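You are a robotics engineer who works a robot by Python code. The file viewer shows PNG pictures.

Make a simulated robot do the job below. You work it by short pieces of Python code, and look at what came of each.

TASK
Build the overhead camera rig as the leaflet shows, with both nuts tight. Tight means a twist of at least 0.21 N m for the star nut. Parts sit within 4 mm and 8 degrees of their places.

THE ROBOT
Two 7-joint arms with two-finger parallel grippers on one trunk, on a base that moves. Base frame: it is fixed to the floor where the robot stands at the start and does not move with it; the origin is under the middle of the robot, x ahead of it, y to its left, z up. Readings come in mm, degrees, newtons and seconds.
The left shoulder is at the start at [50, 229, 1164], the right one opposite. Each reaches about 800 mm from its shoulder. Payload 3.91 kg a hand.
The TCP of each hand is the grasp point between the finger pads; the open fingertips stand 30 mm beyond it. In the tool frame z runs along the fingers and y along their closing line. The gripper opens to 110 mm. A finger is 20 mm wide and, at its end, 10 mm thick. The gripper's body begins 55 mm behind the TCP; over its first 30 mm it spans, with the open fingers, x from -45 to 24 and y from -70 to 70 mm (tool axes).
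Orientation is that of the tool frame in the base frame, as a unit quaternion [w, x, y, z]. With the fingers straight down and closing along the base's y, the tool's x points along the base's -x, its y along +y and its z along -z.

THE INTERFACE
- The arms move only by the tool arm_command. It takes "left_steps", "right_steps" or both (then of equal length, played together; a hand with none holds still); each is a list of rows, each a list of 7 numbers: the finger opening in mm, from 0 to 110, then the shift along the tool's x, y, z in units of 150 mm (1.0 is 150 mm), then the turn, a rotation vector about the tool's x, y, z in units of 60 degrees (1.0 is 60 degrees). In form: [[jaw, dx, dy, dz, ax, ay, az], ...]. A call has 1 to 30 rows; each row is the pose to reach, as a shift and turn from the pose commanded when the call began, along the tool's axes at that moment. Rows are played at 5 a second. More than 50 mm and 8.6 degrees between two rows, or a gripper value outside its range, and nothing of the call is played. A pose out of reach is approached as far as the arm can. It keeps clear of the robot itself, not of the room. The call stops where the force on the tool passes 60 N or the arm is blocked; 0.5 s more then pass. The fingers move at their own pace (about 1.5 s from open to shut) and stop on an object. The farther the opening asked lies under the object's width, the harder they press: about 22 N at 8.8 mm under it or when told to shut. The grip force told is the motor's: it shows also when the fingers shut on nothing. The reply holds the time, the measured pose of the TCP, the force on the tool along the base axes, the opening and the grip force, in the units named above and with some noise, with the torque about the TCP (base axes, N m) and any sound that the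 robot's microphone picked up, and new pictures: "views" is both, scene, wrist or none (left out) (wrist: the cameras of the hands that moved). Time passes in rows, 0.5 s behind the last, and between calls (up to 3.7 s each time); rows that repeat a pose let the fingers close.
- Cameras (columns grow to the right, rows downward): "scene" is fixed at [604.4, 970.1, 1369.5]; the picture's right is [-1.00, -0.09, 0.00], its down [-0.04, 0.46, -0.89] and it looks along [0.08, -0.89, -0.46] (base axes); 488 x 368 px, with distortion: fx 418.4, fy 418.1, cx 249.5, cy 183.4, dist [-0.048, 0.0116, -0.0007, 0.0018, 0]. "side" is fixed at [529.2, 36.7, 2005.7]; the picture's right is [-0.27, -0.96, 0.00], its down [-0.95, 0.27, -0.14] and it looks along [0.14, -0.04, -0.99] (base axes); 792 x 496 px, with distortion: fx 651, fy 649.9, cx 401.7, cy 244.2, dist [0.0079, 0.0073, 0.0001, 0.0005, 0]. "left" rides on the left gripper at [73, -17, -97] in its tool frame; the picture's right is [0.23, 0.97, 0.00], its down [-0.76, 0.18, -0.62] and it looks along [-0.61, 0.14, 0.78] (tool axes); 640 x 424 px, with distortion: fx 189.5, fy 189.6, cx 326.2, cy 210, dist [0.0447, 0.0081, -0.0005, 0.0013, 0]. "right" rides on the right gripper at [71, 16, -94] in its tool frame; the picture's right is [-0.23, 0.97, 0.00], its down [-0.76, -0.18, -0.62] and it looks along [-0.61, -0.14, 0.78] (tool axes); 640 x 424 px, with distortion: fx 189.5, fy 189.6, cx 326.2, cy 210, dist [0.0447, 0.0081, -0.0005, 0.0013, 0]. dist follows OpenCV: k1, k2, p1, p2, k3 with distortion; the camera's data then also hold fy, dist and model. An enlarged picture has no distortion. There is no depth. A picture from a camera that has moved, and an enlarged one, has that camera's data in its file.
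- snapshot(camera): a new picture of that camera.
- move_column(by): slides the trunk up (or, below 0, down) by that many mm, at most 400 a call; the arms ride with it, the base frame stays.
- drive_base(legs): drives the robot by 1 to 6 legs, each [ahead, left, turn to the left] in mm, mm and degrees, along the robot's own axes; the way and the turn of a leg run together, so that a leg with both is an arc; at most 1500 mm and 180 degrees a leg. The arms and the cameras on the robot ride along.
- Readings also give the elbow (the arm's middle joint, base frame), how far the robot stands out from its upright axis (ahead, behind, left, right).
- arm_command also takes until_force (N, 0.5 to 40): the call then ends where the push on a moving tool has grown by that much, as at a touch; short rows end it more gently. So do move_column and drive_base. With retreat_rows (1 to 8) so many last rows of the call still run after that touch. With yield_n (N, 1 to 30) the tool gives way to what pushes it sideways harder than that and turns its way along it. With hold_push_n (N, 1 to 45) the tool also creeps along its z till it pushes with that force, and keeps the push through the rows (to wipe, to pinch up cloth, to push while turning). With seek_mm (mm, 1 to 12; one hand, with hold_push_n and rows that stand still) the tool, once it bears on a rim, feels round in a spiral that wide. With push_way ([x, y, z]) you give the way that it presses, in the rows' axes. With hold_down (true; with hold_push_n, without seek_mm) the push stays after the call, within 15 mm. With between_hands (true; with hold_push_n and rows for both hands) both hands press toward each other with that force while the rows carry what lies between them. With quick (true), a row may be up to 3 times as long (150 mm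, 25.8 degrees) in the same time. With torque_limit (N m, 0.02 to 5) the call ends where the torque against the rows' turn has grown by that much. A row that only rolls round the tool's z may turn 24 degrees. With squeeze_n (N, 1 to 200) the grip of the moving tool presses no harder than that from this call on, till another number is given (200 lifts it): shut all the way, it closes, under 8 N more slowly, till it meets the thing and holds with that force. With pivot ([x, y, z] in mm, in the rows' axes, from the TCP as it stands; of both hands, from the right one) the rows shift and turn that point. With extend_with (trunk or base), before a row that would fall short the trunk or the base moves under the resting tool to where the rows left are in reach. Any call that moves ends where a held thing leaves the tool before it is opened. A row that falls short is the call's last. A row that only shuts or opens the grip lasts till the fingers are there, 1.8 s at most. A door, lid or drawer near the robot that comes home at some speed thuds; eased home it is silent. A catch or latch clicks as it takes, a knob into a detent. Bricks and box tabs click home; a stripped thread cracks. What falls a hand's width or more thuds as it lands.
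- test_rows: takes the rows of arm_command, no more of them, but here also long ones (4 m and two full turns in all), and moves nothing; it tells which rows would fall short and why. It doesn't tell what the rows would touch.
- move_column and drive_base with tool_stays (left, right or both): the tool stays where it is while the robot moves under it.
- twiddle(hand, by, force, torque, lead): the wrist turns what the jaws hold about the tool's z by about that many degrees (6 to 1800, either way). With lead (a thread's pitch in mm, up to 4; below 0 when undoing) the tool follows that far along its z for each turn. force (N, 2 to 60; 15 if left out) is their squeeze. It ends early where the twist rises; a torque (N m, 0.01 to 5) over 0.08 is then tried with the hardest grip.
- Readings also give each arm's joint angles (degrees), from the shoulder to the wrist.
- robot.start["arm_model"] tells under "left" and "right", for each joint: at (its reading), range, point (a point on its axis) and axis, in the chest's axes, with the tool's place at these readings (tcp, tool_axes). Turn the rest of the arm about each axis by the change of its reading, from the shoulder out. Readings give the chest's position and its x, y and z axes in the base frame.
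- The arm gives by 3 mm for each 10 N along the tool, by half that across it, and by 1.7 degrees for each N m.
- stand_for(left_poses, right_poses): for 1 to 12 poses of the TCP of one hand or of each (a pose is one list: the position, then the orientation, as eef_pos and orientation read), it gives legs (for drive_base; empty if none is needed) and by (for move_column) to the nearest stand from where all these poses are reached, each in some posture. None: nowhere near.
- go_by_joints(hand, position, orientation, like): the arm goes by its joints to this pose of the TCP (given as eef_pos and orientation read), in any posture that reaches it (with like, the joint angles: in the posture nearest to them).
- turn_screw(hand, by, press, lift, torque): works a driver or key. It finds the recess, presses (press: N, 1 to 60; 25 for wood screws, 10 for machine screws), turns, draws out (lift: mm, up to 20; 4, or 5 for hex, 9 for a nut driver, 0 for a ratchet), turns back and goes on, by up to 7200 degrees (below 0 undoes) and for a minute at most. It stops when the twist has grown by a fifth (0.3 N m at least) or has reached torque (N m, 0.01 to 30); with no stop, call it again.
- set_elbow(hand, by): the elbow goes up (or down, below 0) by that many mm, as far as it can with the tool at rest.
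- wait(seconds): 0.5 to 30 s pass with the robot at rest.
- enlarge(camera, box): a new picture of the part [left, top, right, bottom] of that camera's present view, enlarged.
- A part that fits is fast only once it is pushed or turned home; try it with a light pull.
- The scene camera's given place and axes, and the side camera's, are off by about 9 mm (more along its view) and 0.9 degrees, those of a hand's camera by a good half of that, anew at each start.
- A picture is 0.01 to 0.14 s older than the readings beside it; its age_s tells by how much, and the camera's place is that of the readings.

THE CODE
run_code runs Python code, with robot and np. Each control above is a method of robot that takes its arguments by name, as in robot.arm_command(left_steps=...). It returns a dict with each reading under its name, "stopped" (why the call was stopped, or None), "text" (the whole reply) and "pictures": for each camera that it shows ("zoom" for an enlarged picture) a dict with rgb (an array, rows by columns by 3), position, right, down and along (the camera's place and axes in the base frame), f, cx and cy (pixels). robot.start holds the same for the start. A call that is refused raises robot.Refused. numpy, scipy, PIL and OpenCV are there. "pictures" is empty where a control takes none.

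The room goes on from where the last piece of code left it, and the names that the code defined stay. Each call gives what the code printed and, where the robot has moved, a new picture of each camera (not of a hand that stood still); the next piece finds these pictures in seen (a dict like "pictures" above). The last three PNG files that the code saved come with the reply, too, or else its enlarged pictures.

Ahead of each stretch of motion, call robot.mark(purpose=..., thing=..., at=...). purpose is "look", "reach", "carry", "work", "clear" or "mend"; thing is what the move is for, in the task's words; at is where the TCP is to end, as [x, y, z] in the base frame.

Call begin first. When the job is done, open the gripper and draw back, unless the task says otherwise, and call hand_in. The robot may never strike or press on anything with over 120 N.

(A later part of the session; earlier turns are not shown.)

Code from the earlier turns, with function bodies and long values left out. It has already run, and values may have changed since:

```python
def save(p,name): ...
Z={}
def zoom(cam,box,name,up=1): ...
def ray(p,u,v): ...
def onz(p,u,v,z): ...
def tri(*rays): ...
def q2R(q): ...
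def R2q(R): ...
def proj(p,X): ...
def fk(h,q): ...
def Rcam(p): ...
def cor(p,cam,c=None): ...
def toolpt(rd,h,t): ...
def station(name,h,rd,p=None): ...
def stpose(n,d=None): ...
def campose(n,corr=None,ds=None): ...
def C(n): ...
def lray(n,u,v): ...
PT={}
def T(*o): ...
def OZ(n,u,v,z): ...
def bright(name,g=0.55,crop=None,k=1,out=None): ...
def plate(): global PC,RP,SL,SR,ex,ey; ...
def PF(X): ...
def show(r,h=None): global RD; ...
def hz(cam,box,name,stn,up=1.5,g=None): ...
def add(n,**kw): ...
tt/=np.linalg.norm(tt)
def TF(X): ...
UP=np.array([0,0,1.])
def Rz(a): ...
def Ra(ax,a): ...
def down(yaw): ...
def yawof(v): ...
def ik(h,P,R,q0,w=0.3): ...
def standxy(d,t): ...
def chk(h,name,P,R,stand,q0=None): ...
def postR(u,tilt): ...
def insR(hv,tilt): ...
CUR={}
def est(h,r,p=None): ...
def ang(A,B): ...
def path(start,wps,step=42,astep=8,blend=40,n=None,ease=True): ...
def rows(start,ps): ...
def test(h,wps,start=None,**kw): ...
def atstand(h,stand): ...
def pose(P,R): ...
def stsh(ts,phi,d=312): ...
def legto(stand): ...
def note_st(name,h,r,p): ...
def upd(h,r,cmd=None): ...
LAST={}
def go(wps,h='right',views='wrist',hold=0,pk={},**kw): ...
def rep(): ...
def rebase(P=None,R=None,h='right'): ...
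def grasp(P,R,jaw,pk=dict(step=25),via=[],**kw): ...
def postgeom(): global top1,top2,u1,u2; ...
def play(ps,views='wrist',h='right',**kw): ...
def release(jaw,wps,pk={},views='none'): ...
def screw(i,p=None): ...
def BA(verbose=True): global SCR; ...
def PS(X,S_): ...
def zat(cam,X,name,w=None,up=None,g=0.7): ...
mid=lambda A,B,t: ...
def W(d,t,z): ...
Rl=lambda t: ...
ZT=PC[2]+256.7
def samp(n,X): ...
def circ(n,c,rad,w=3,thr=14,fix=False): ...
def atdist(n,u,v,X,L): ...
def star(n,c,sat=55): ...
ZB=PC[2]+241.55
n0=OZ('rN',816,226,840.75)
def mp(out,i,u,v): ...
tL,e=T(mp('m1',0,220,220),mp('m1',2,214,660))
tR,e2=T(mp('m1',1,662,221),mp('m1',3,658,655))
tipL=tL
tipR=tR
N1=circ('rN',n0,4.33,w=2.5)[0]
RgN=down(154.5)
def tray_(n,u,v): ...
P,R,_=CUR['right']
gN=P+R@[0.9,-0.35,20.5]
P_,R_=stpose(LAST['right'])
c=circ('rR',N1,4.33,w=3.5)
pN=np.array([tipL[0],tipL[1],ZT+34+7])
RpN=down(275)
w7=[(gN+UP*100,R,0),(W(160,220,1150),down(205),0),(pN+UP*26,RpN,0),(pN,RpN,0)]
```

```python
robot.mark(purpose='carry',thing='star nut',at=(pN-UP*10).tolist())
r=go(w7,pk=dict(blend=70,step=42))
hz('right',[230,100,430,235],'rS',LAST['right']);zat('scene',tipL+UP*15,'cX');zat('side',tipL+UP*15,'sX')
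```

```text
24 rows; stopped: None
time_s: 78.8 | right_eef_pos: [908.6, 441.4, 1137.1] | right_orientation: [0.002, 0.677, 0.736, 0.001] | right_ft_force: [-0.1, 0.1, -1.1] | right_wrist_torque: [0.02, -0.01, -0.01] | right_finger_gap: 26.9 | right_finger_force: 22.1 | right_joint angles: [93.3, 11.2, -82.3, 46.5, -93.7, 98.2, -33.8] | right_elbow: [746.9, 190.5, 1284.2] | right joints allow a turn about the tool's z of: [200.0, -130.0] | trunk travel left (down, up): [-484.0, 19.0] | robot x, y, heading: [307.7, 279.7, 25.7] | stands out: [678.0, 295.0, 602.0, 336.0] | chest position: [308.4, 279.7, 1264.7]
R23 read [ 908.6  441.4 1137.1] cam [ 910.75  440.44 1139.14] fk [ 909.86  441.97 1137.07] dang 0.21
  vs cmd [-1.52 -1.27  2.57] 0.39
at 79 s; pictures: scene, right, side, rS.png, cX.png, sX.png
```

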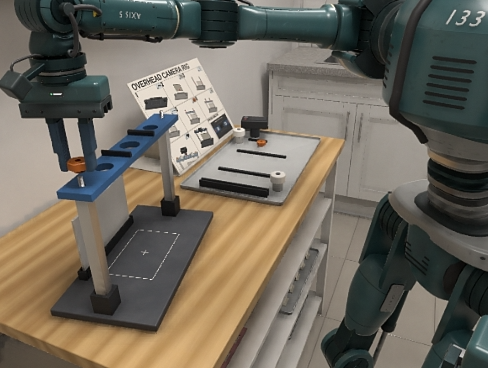

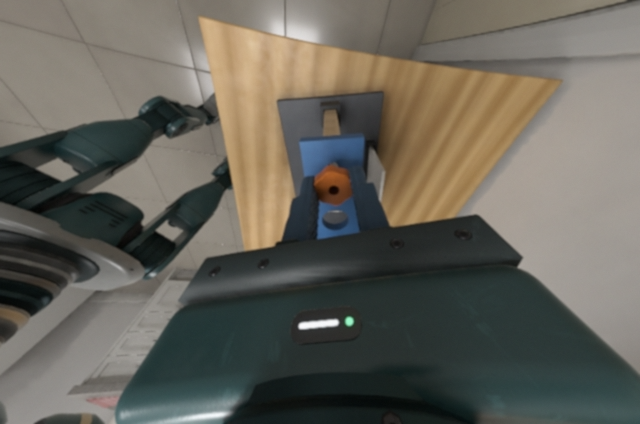

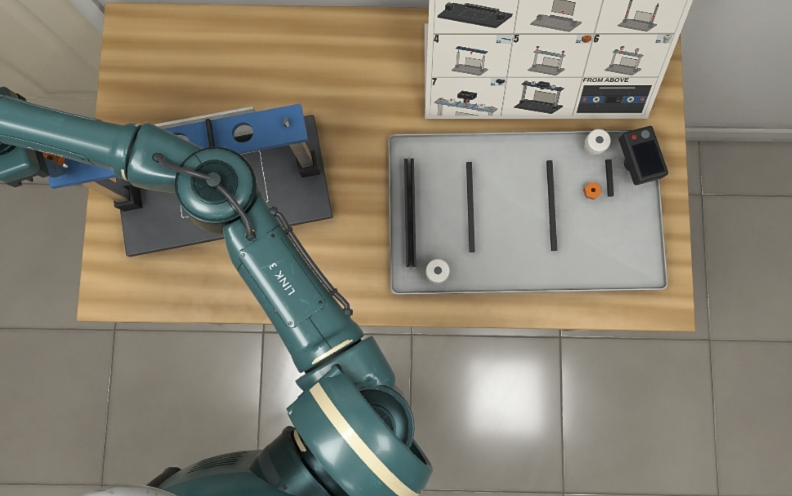

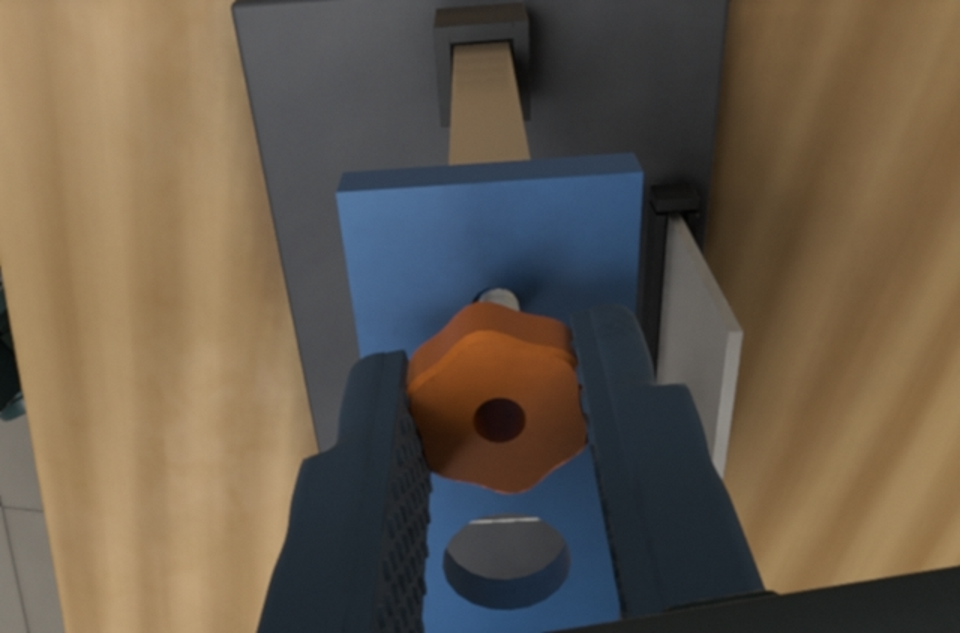

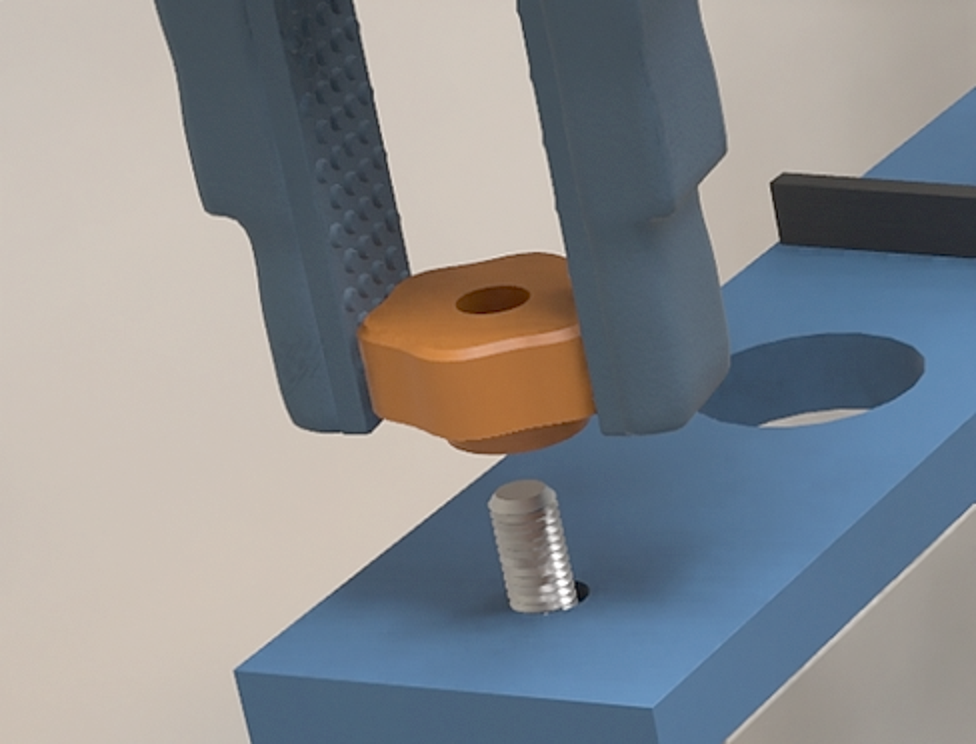

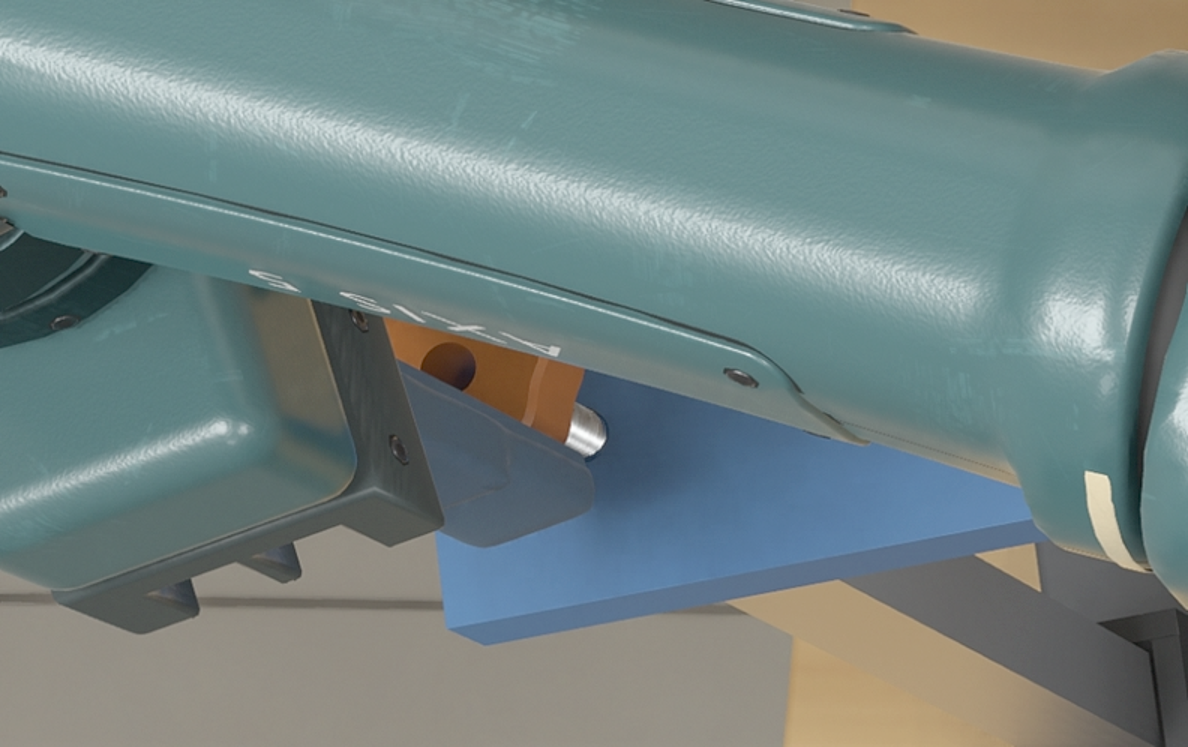

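```python
hN,e=T(('cX',493,299),('sX',448.5,369.5));print(hN-tipL,e,'stud',OZ('cX',519,489.5,tipL[2])-tipL,proj(C('cX'),tipL))
P_,R_=stpose(LAST['right']);print('tool z',R_[:,2]*57.3,'cmd',CUR['right'][1][:,2])
```

```text
[-1.69 -0.27 25.83] [0.4, 0.4] stud [0.28 0.08 0.  ] [[521.42 489.32]]
tool z [  0.32   0.   -57.3 ] cmd [ 0.  0. -1.]
at 79 s; pictures: none, as the robot has not moved
```

```python
P,R,_=CUR['right'];Rn=Ra([0,1,0],0.3)@R;P=P+R[:,2]*16-Rn[:,2]*16+np.array([1.85,0.3,0]);print(Rn[:,2]*57.3)
robot.mark(purpose='carry',thing='star nut',at=(P-UP*11).tolist())
r=play([(P-UP*z,Rn,0) for z in [3,6,8,9.5,11,12.5,14]],until_force=4)
hz('right',[230,100,430,235],'rS',LAST['right']);zat('scene',tipL+UP*15,'cX');zat('side',tipL+UP*15,'sX')
```

```text
[ -0.3   0.  -57.3]
7 rows; stopped: stopped in row 6 (right hand): the force on the tool changed by as much as was asked; the commanded pose now lies on the row's line, as far along as the tool got
time_s: 80.5 | right_eef_pos: [912.9, 441.3, 1128.7] | right_orientation: [0.0, 0.677, 0.736, -0.001] | right_ft_force: [-0.1, -0.4, 0.5] | right_wrist_torque: [-0.03, 0.02, 0.03] | right_finger_gap: 26.9 | right_finger_force: 22.6 | right_joint angles: [92.5, 10.6, -82.5, 44.8, -93.7, 97.5, -34.9] | right_elbow: [747.7, 193.8, 1277.9] | right joints allow a turn about the tool's z of: [200.0, -130.0] | trunk travel left (down, up): [-484.0, 19.0] | robot x, y, heading: [307.7, 279.7, 25.7] | stands out: [682.0, 295.0, 602.0, 333.0] | chest position: [308.4, 279.7, 1264.6] | stopped in row 6 (right hand): the force on the tool changed by as much as was asked; the commanded pose now lies on the row's line, as far along as the tool got
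R24 read [ 912.9  441.3 1128.7] cam [ 913.97  442.11 1129.71] fk [ 912.56  442.63 1127.7 ] dang 0.09
at 80 s; pictures: scene, right, side, rS.png, cX.png, sX.png
```

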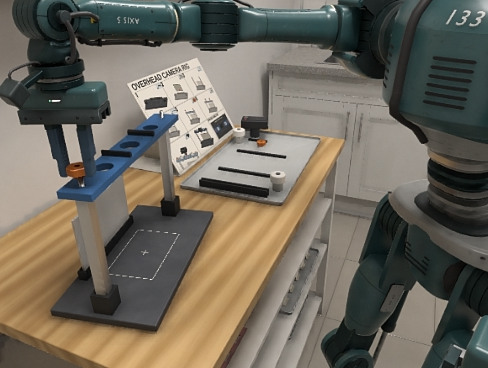

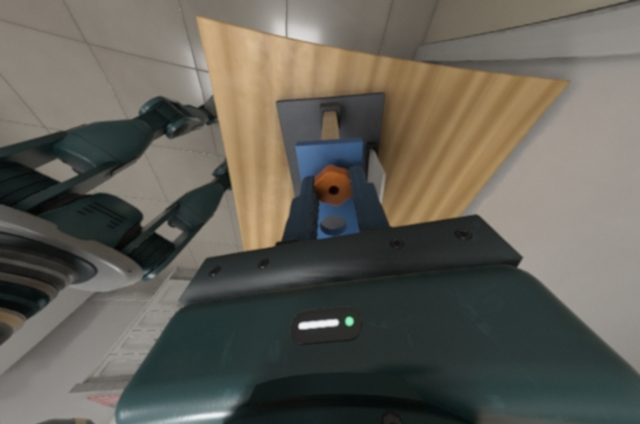

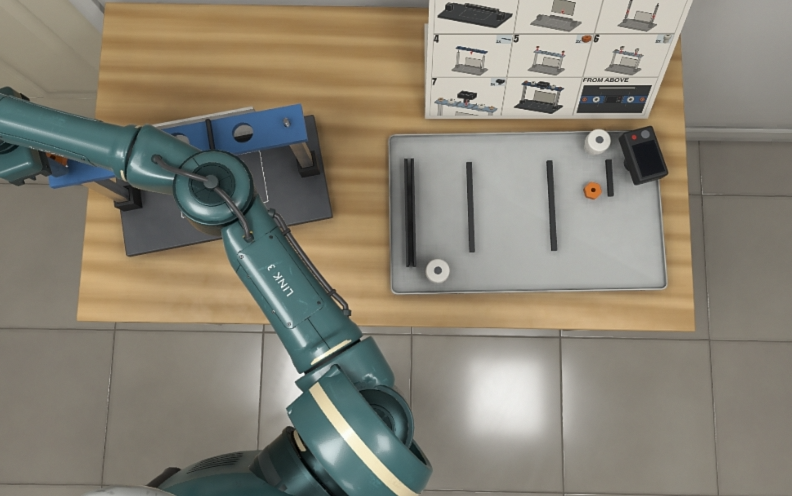

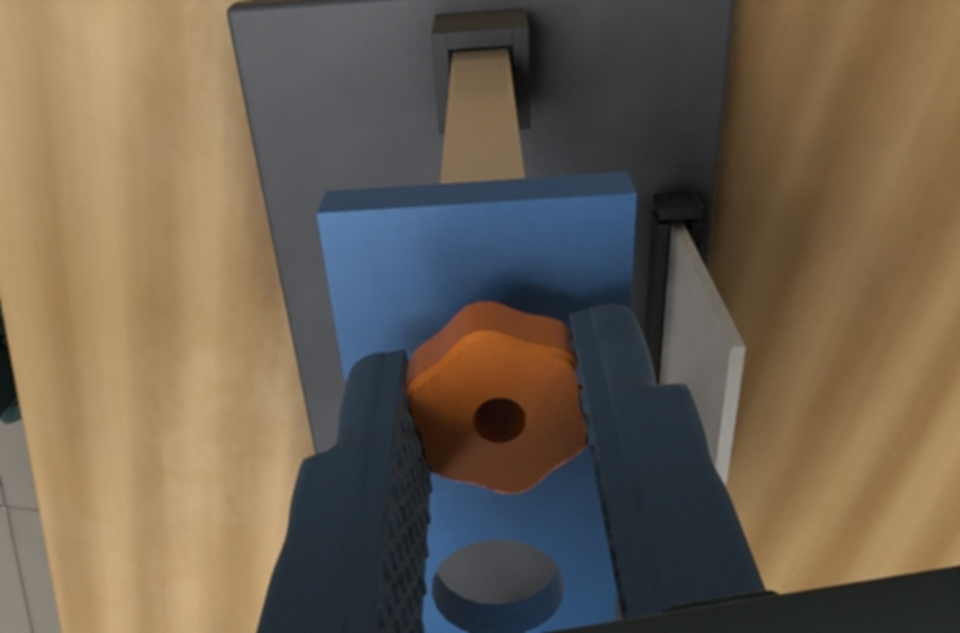

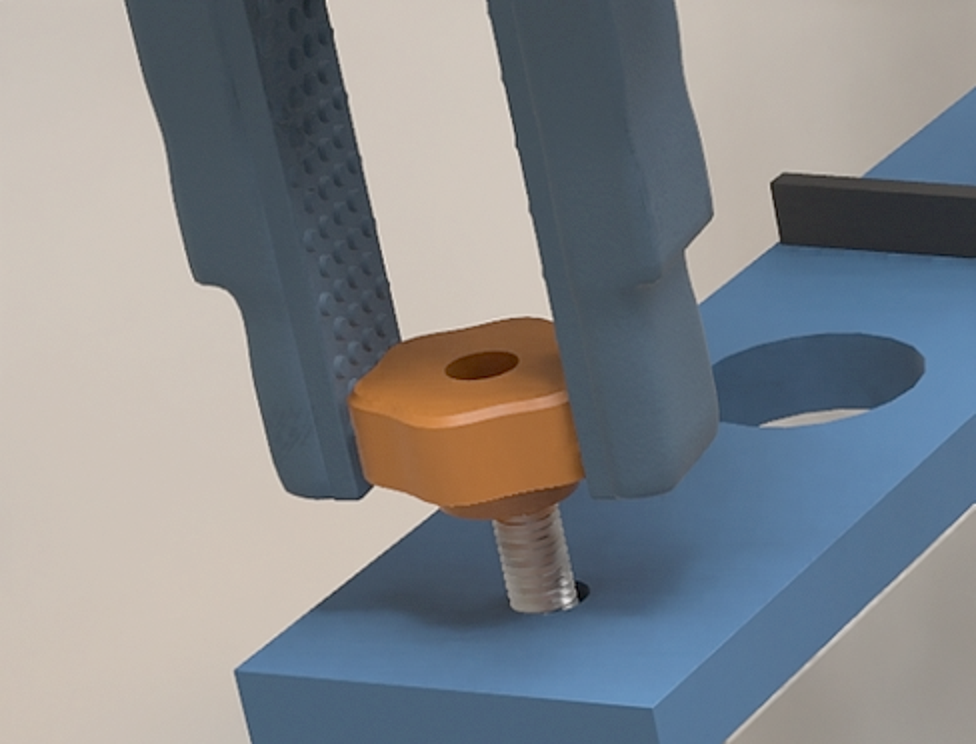

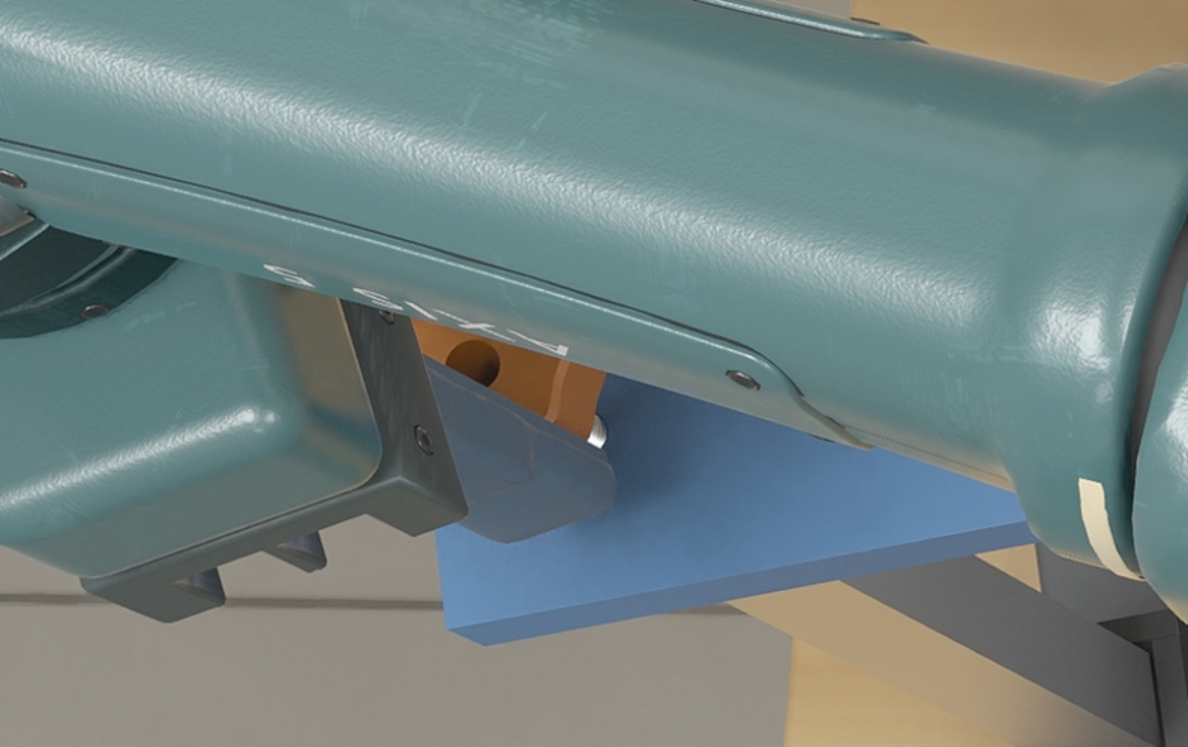

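```python
hN,e=T(('cX',481.5,365.5),('sX',472,365));print(hN-tipL,e)
P_,R_=stpose(LAST['right']);print('tool z',R_[:,2]*57.3)
print(circ('sX',hN,4.33,w=2,fix=True)[0]-tipL,circ('cX',hN,4.33,w=2,fix=True)[0]-tipL)
```

```text
[ 1.66 -0.   16.92] [0.1, 0.1]
tool z [ -0.08  -0.04 -57.3 ]
[ 1.41 -0.07 16.92] [ 1.91 -0.19 16.92]
at 80 s; pictures: none, as the robot has not moved
```

```python
P,R,_=CUR['right'];P=P+np.array([-1.5,0,0])
robot.mark(purpose='carry',thing='star nut',at=(P-UP*2).tolist())
r=play([(P-UP*z,R,0) for z in [-0.3,0.8,2,3.2,4.5,6]],until_force=4)
zat('scene',tipL+UP*15,'cX');zat('side',tipL+UP*15,'sX')
```

```text
6 rows; stopped: None
time_s: 82.0 | right_eef_pos: [911.3, 442.2, 1122.7] | right_orientation: [0.0, 0.677, 0.736, -0.001] | right_ft_force: [-0.8, 0.8, -0.2] | right_wrist_torque: [-0.01, -0.03, -0.01] | right_finger_gap: 26.9 | right_finger_force: 21.8 | right_joint angles: [92.0, 10.9, -82.6, 45.5, -93.9, 97.0, -34.5] | right_elbow: [746.7, 193.4, 1276.5] | right joints allow a turn about the tool's z of: [200.0, -130.0] | trunk travel left (down, up): [-484.0, 19.0] | robot x, y, heading: [307.7, 279.7, 25.7] | stands out: [681.0, 295.0, 602.0, 334.0] | chest position: [308.5, 279.7, 1264.6]
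R25 read [ 911.3  442.2 1122.7] cam [ 911.55  442.01 1123.38] fk [ 912.05  442.58 1122.63] dang 0.22
  vs cmd [-0.51  0.4  -0.17] 0.08
at 82 s; pictures: scene, right, side, cX.png, sX.png
```

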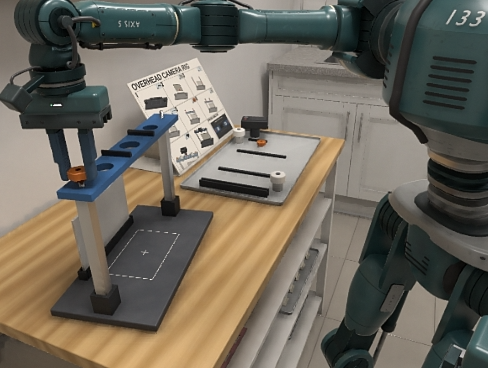

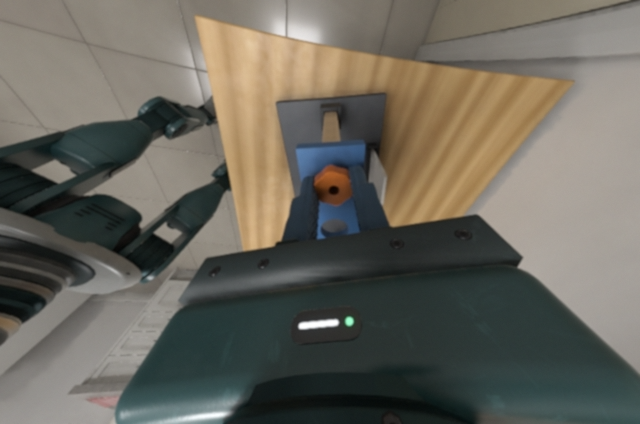

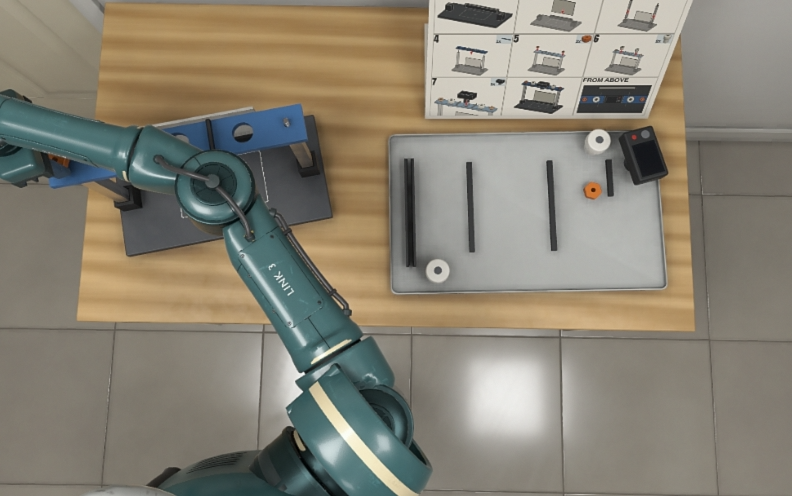

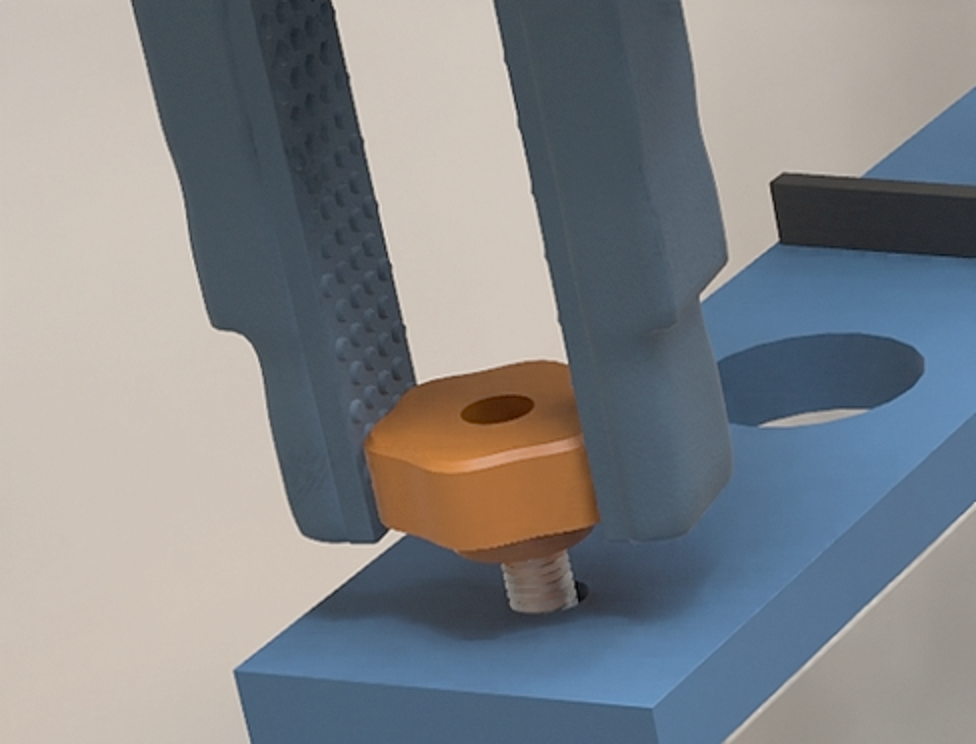

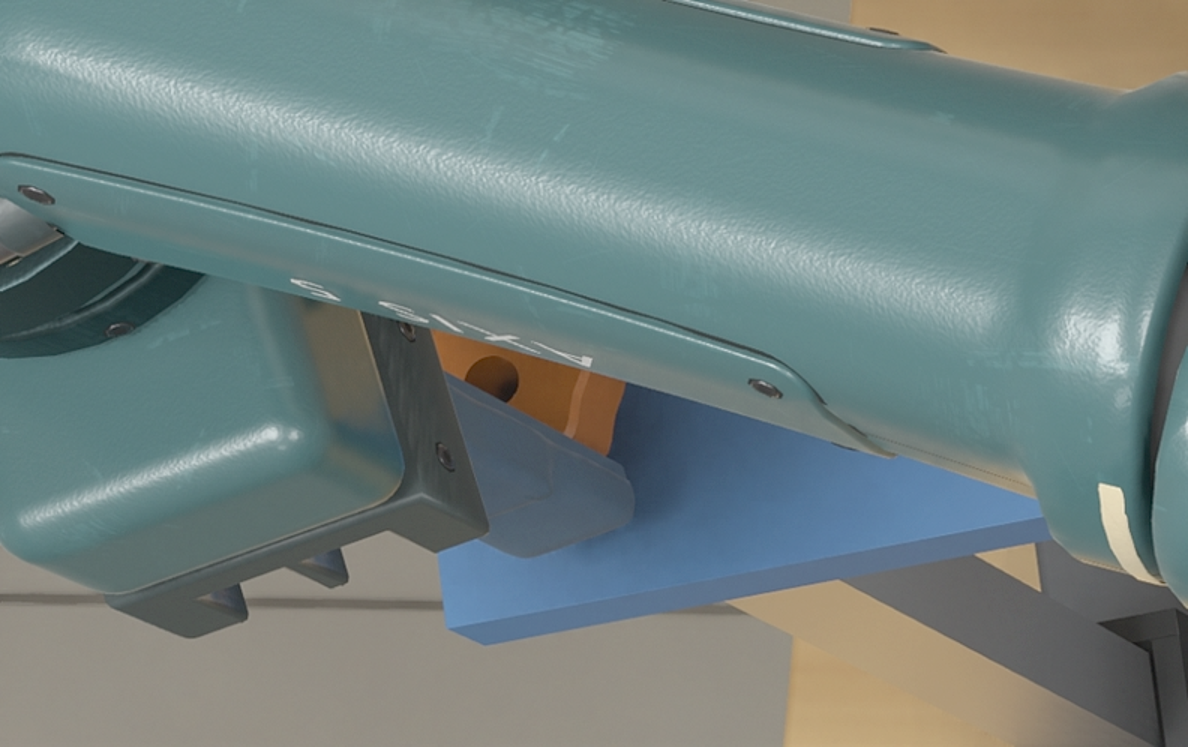

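```python
hN,e=T(('cX',497.5,409),('sX',492,380));print(hN-tipL,e)
P,R,_=CUR['right'];P=P-np.array([hN[0]-tipL[0],hN[1]-tipL[1],0])*0.6
robot.mark(purpose='carry',thing='star nut',at=(P-UP*5).tolist())
r=play([(P-UP*z,R,0) for z in [1.5,3,4.5,6,7.5,9,10.5]],until_force=4)
zat('scene',tipL+UP*15,'cX');zat('side',tipL+UP*15,'sX')
```

```text
[ 0.82  0.04 11.06] [0.1, 0.1]
7 rows; stopped: stopped in row 6 (right hand): the force on the tool changed by as much as was asked; the commanded pose now lies on the row's line, as far along as the tool got
time_s: 83.7 | right_eef_pos: [909.9, 441.5, 1117.6] | right_orientation: [0.0, 0.677, 0.736, -0.001] | right_ft_force: [-0.9, 0.3, 0.1] | right_wrist_torque: [0.01, -0.08, -0.02] | right_finger_gap: 26.9 | right_finger_force: 22.7 | right_joint angles: [91.6, 11.1, -82.8, 46.2, -94.0, 96.6, -34.1] | right_elbow: [747.4, 191.3, 1272.0] | right joints allow a turn about the tool's z of: [200.0, -130.0] | trunk travel left (down, up): [-484.0, 19.0] | robot x, y, heading: [307.7, 279.8, 25.7] | stands out: [680.0, 295.0, 602.0, 335.0] | chest position: [308.4, 279.7, 1264.6] | stopped in row 6 (right hand): the force on the tool changed by as much as was asked; the commanded pose now lies on the row's line, as far along as the tool got
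R26 read [ 909.9  441.5 1117.6] cam [ 910.67  442.73 1120.6 ] fk [ 910.61  443.   1118.29] dang 0.21
at 84 s; pictures: scene, right, side, cX.png, sX.png
```

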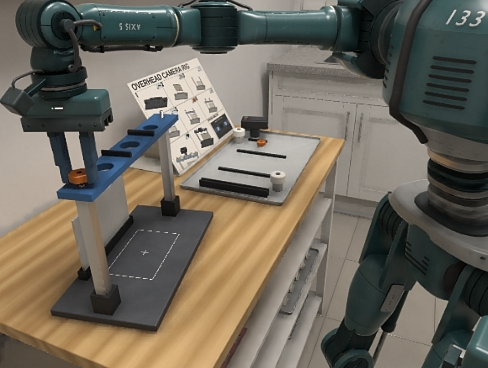

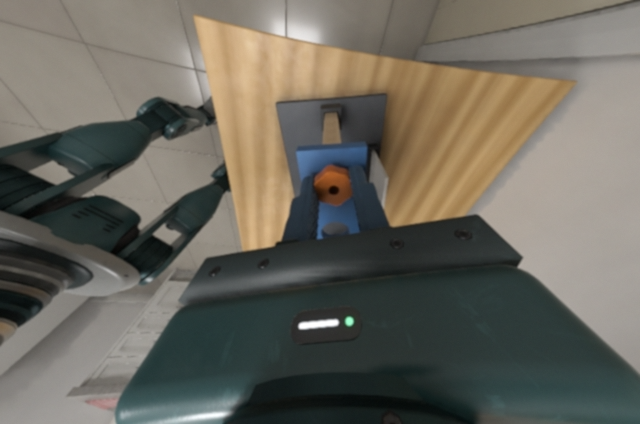

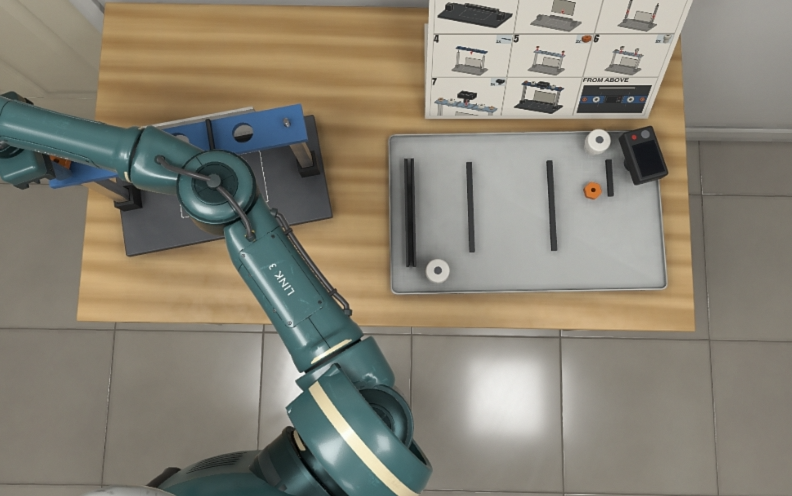

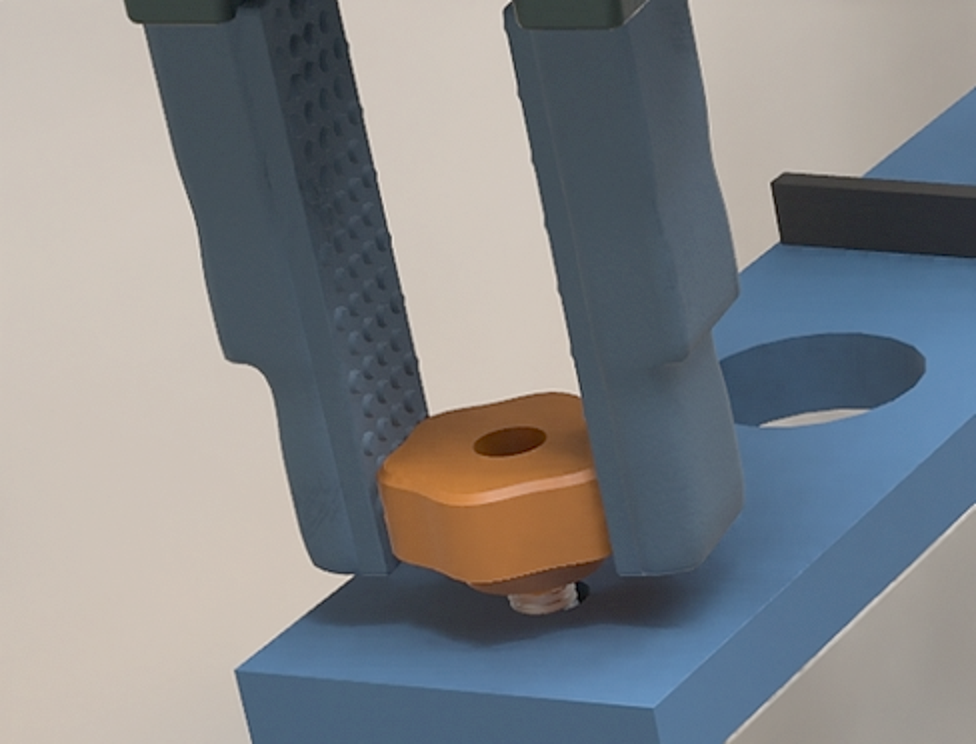

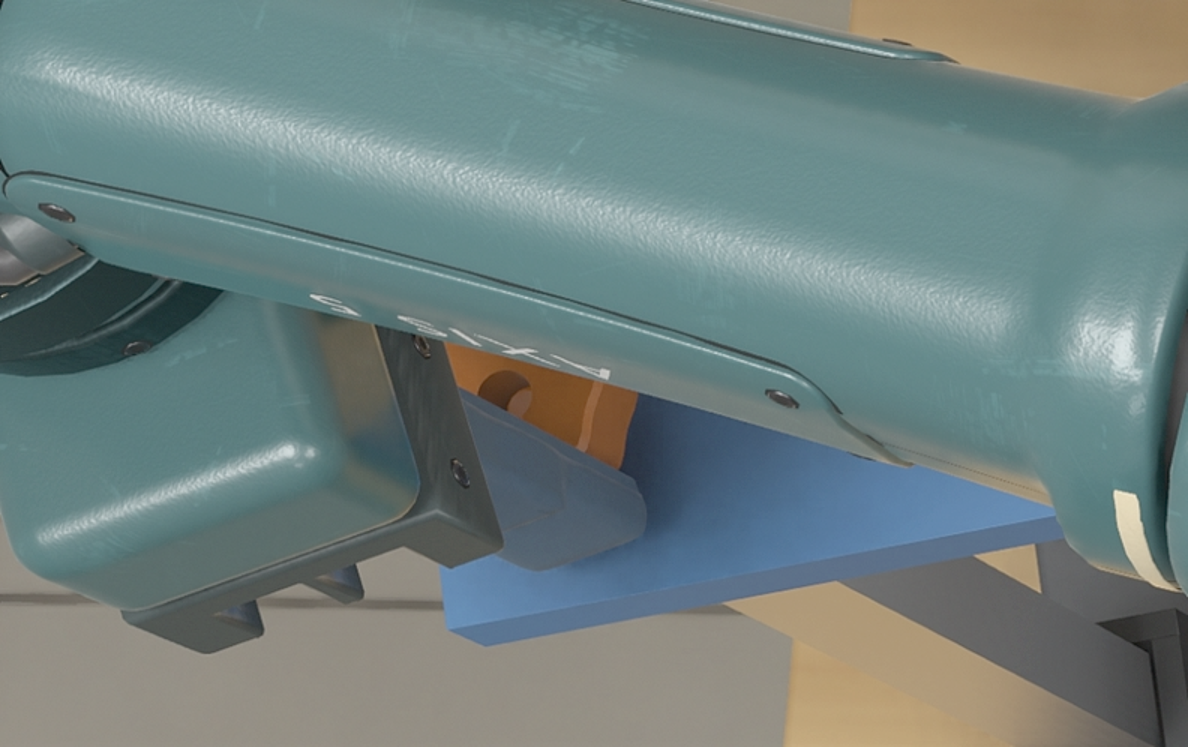

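```python
hN,e=T(('cX',509.5,441.5),('sX',504.5,395));print(hN-tipL,e)
robot.mark(purpose='work',thing='star nut',at=(CUR['right'][0]-UP*4.7).tolist())
r=show(robot.twiddle(hand='right',by=720,lead=1.25,torque=0.3),'right');upd('right',r)
zat('scene',tipL+UP*15,'cX');zat('side',tipL+UP*15,'sX')
```

```text
[-0.24  0.55  6.84] [0.2, 0.2]
time_s: 108.8 | right_eef_pos: [912.0, 442.8, 1115.2] | right_orientation: [-0.006, 0.734, -0.679, -0.002] | right_ft_force: [0.7, 0.6, -0.9] | right_mean force: [-0.08, 0.24, 0.15] | right_wrist_torque: [0.01, -0.01, 0.03] | right_finger_gap: 42.0 | right_finger_force: 0.0 | right_joint angles: [91.6, 11.8, -83.7, 47.4, -93.3, 95.1, 146.7] | right_elbow: [748.1, 187.6, 1275.0] | trunk travel left (down, up): [-484.0, 19.0] | robot x, y, heading: [307.7, 279.7, 25.7] | stands out: [674.0, 295.0, 602.0, 339.0] | chest position: [308.5, 279.7, 1264.6] | fingers rolled: 720.0 | strokes: 5
at 109 s; pictures: scene, right, side, cX.png, sX.png
```

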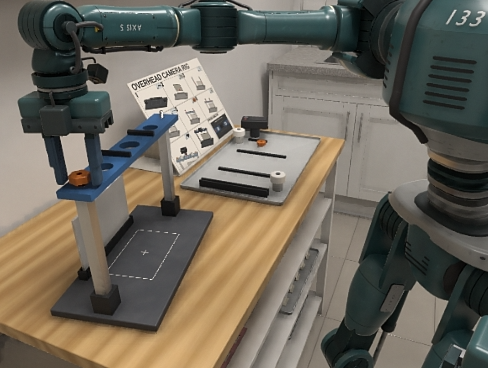

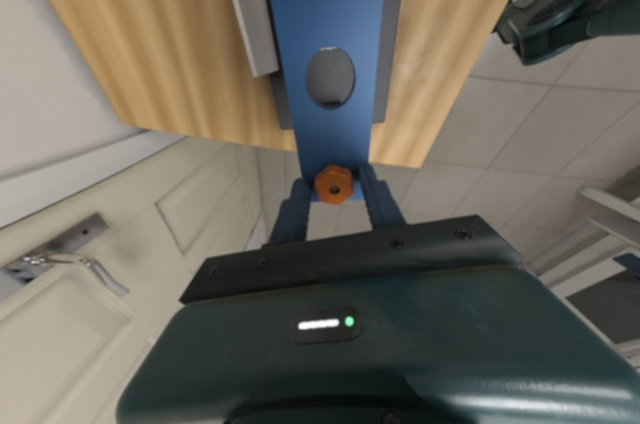

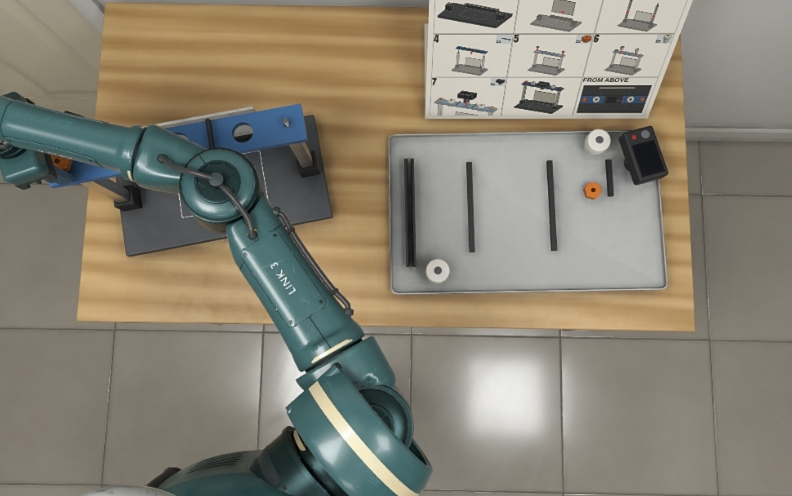

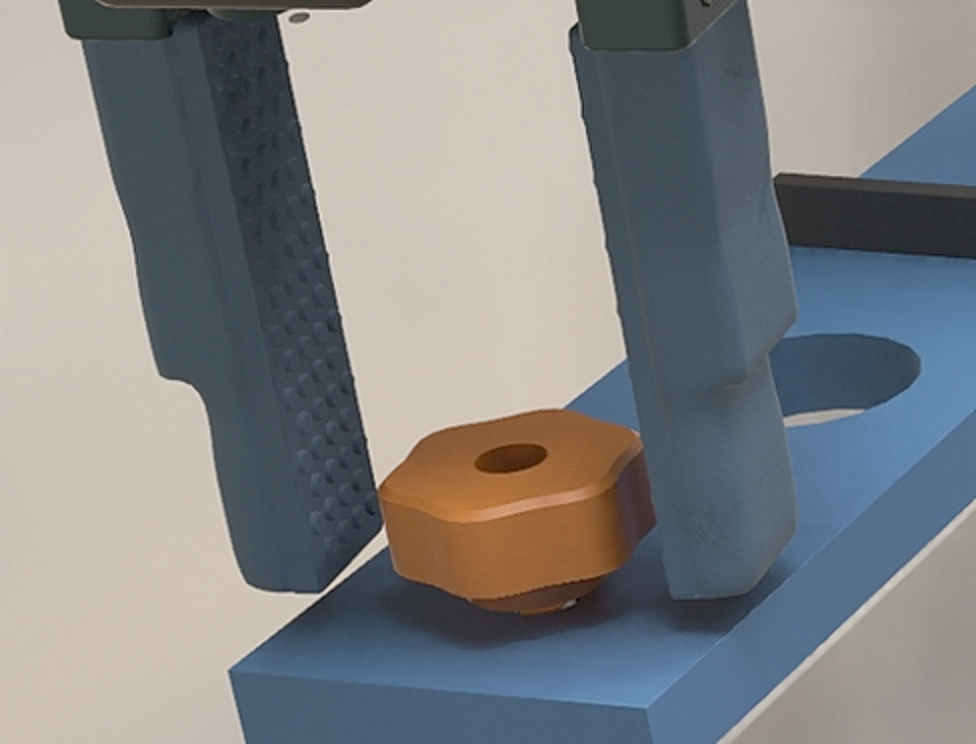

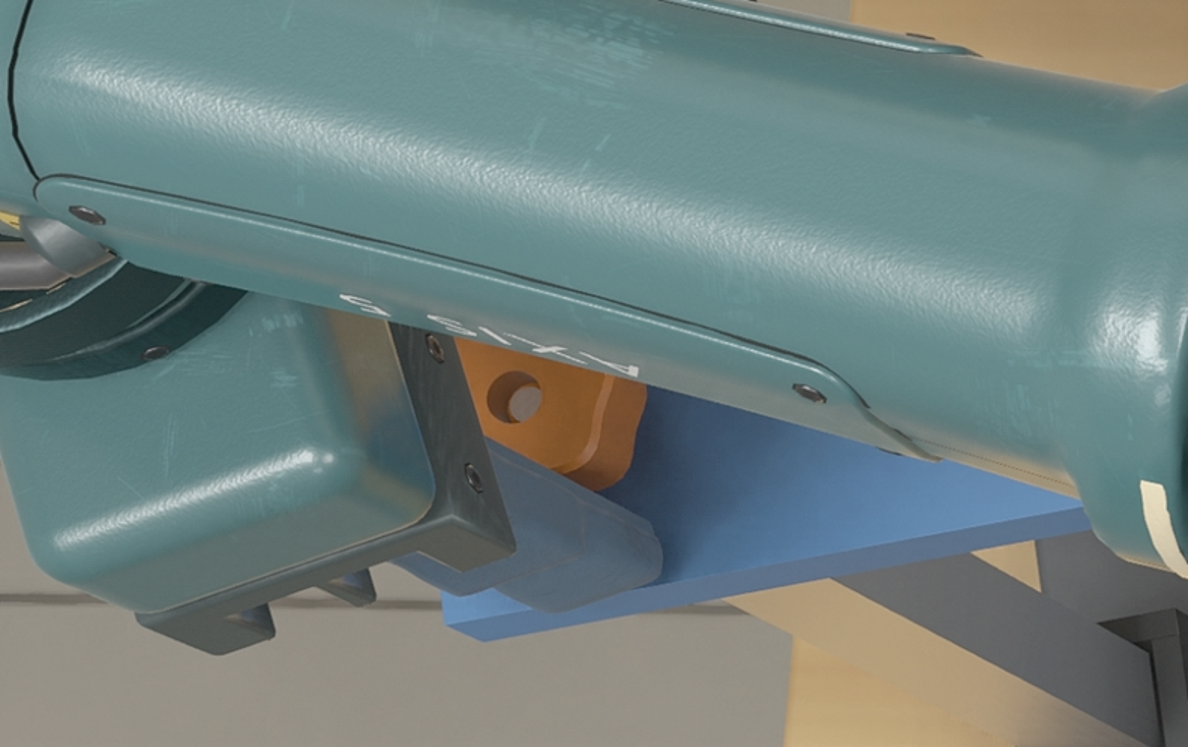

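```python
hN,e=T(('cX',510.5,458.5),('sX',514.5,397.5));print(hN-tipL,e)
robot.mark(purpose='work',thing='star nut',at=(CUR['right'][0]-UP*2.4).tolist())
r=show(robot.twiddle(hand='right',by=1080,lead=1.25,torque=0.3),'right');upd('right',r);print(r['stopped'])
zat('scene',tipL+UP*15,'cX');zat('side',tipL+UP*15,'sX')
```

```text
[0.13 0.28 4.3 ] [0.3, 0.3]
time_s: 147.8 | right_eef_pos: [910.2, 441.5, 1113.1] | right_orientation: [-0.006, 0.796, 0.606, 0.006] | right_ft_force: [-1.5, 0.6, 0.2] | right_mean force: [-0.3, -0.21, -0.16] | right_wrist_torque: [0.04, -0.01, -0.01] | right_finger_gap: 42.1 | right_finger_force: 0.2 | right_joint angles: [92.3, 12.3, -85.9, 48.2, -91.2, 94.0, -12.9] | right_elbow: [750.8, 185.8, 1276.3] | trunk travel left (down, up): [-484.0, 19.0] | robot x, y, heading: [307.7, 279.7, 25.7] | stands out: [699.0, 295.0, 602.0, 340.0] | chest position: [308.5, 279.8, 1264.6] | fingers rolled: 738.0 | strokes: 7 | stopped: the twist at the wrist rose to the torque asked for
the twist at the wrist rose to the torque asked for
at 148 s; pictures: scene, right, side, cX.png, sX.png
```

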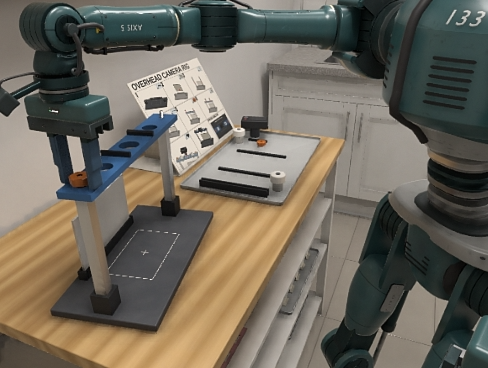

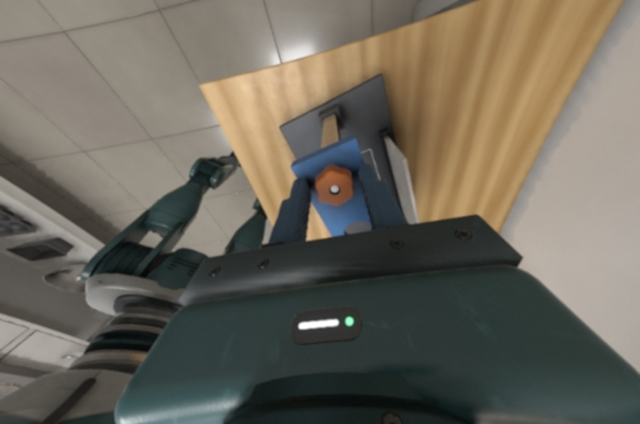

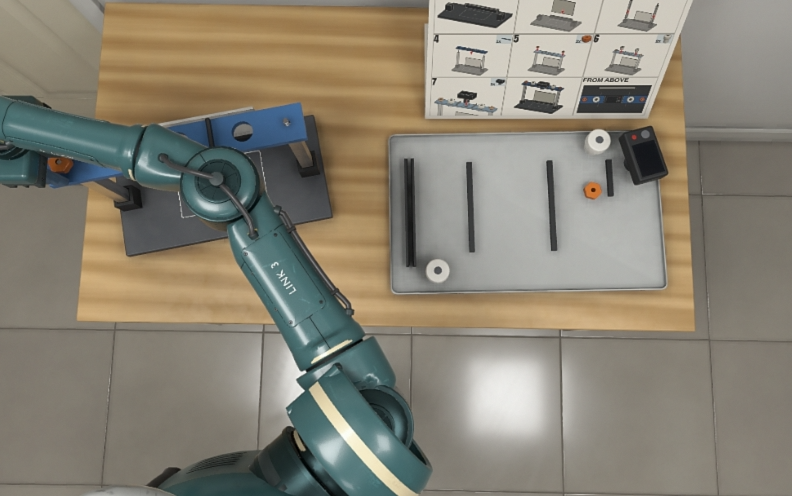

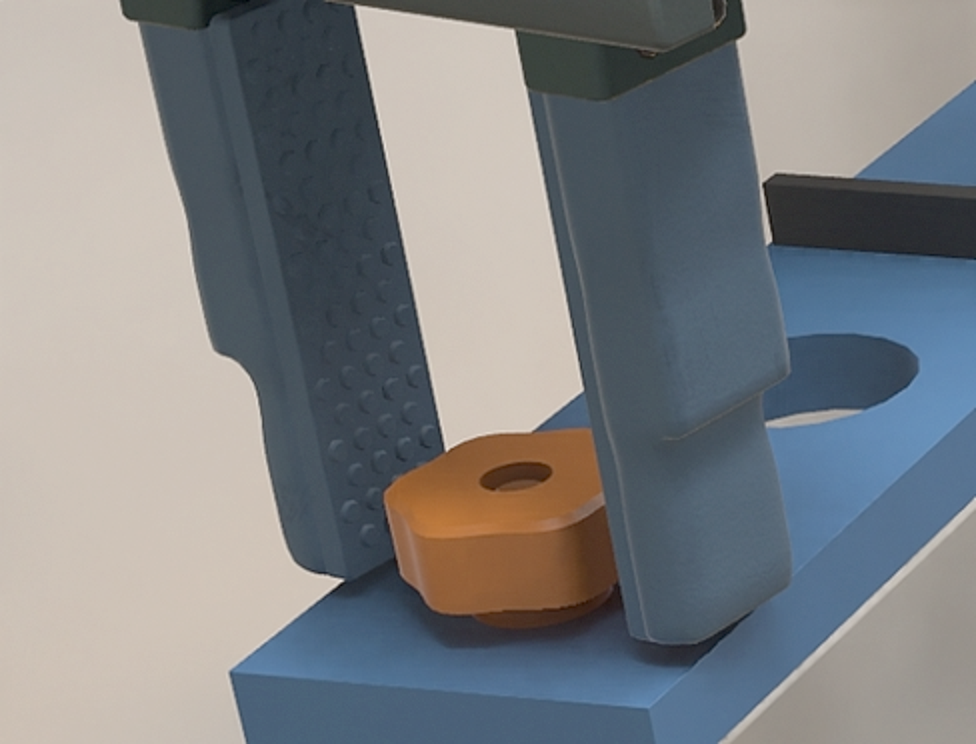

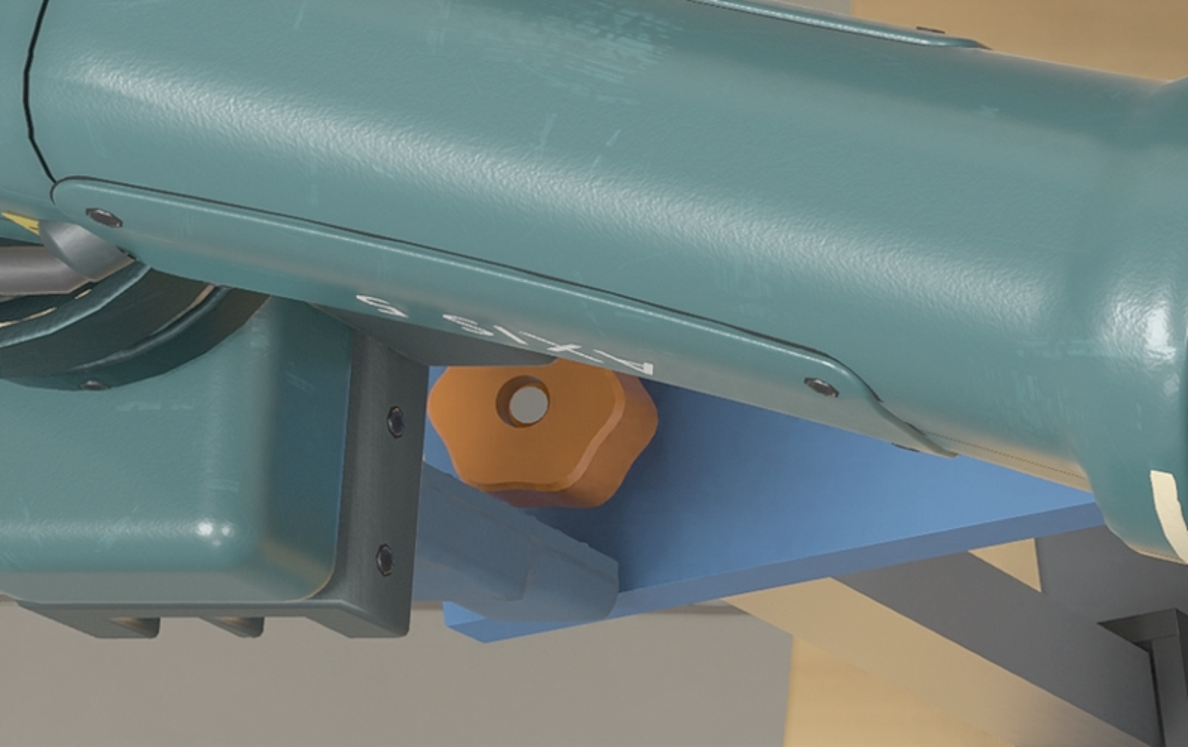

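```python
hN,e=T(('cX',516,477),('sX',522.5,401.5));print(hN-tipL,e,'nut bottom over bridge',hN[2]-17-ZB)
N2=np.array([698.88,-375.78,840.7]);gN=N2+UP*17;RgN=down(237.6)
P,R,_=CUR['right'];CUR['right']=(P,R,42);Pb=P+UP*45;print(yawof(-R[:,0]),R[:,2]*57.3)
w6=[(W(225,200,1140),down(245),46),(gN+UP*100+tt*15,RgN,46),(gN+UP*25,RgN,46)]
pN=np.array([tipR[0],tipR[1],ZT+34+6]);RpN=down(270)
w7=[(gN+UP*100,RgN,0),(W(265,150,1150),down(255),0),(pN+UP*26,RpN,0),(pN,RpN,0)]
test('right',[(Pb,R,46)]+w6+[(gN,RgN,46)],blend=60)
test('right',[(Pb,R,46)]+w6+[(gN,RgN,46)]+w7+[(pN-UP*25,RpN,0)],blend=60)
print([round(yawof(OZ('sS',u,v,840)-N2)%60,1) for u,v in [(580,306),(652,327),(671,399),(617,453),(541,431),(520,357)]])
```

```text
[0.06 0.25 1.77] [0.2, 0.2] nut bottom over bridge -0.010284777273000145
-105.43658671687294 [  0.13   0.96 -57.29]
test right every row is in reach
test right every row is in reach
[np.float64(54.2), np.float64(56.4), np.float64(58.1), np.float64(56.8), np.float64(57.2), np.float64(58.0)]
at 148 s; pictures: scene, side
```

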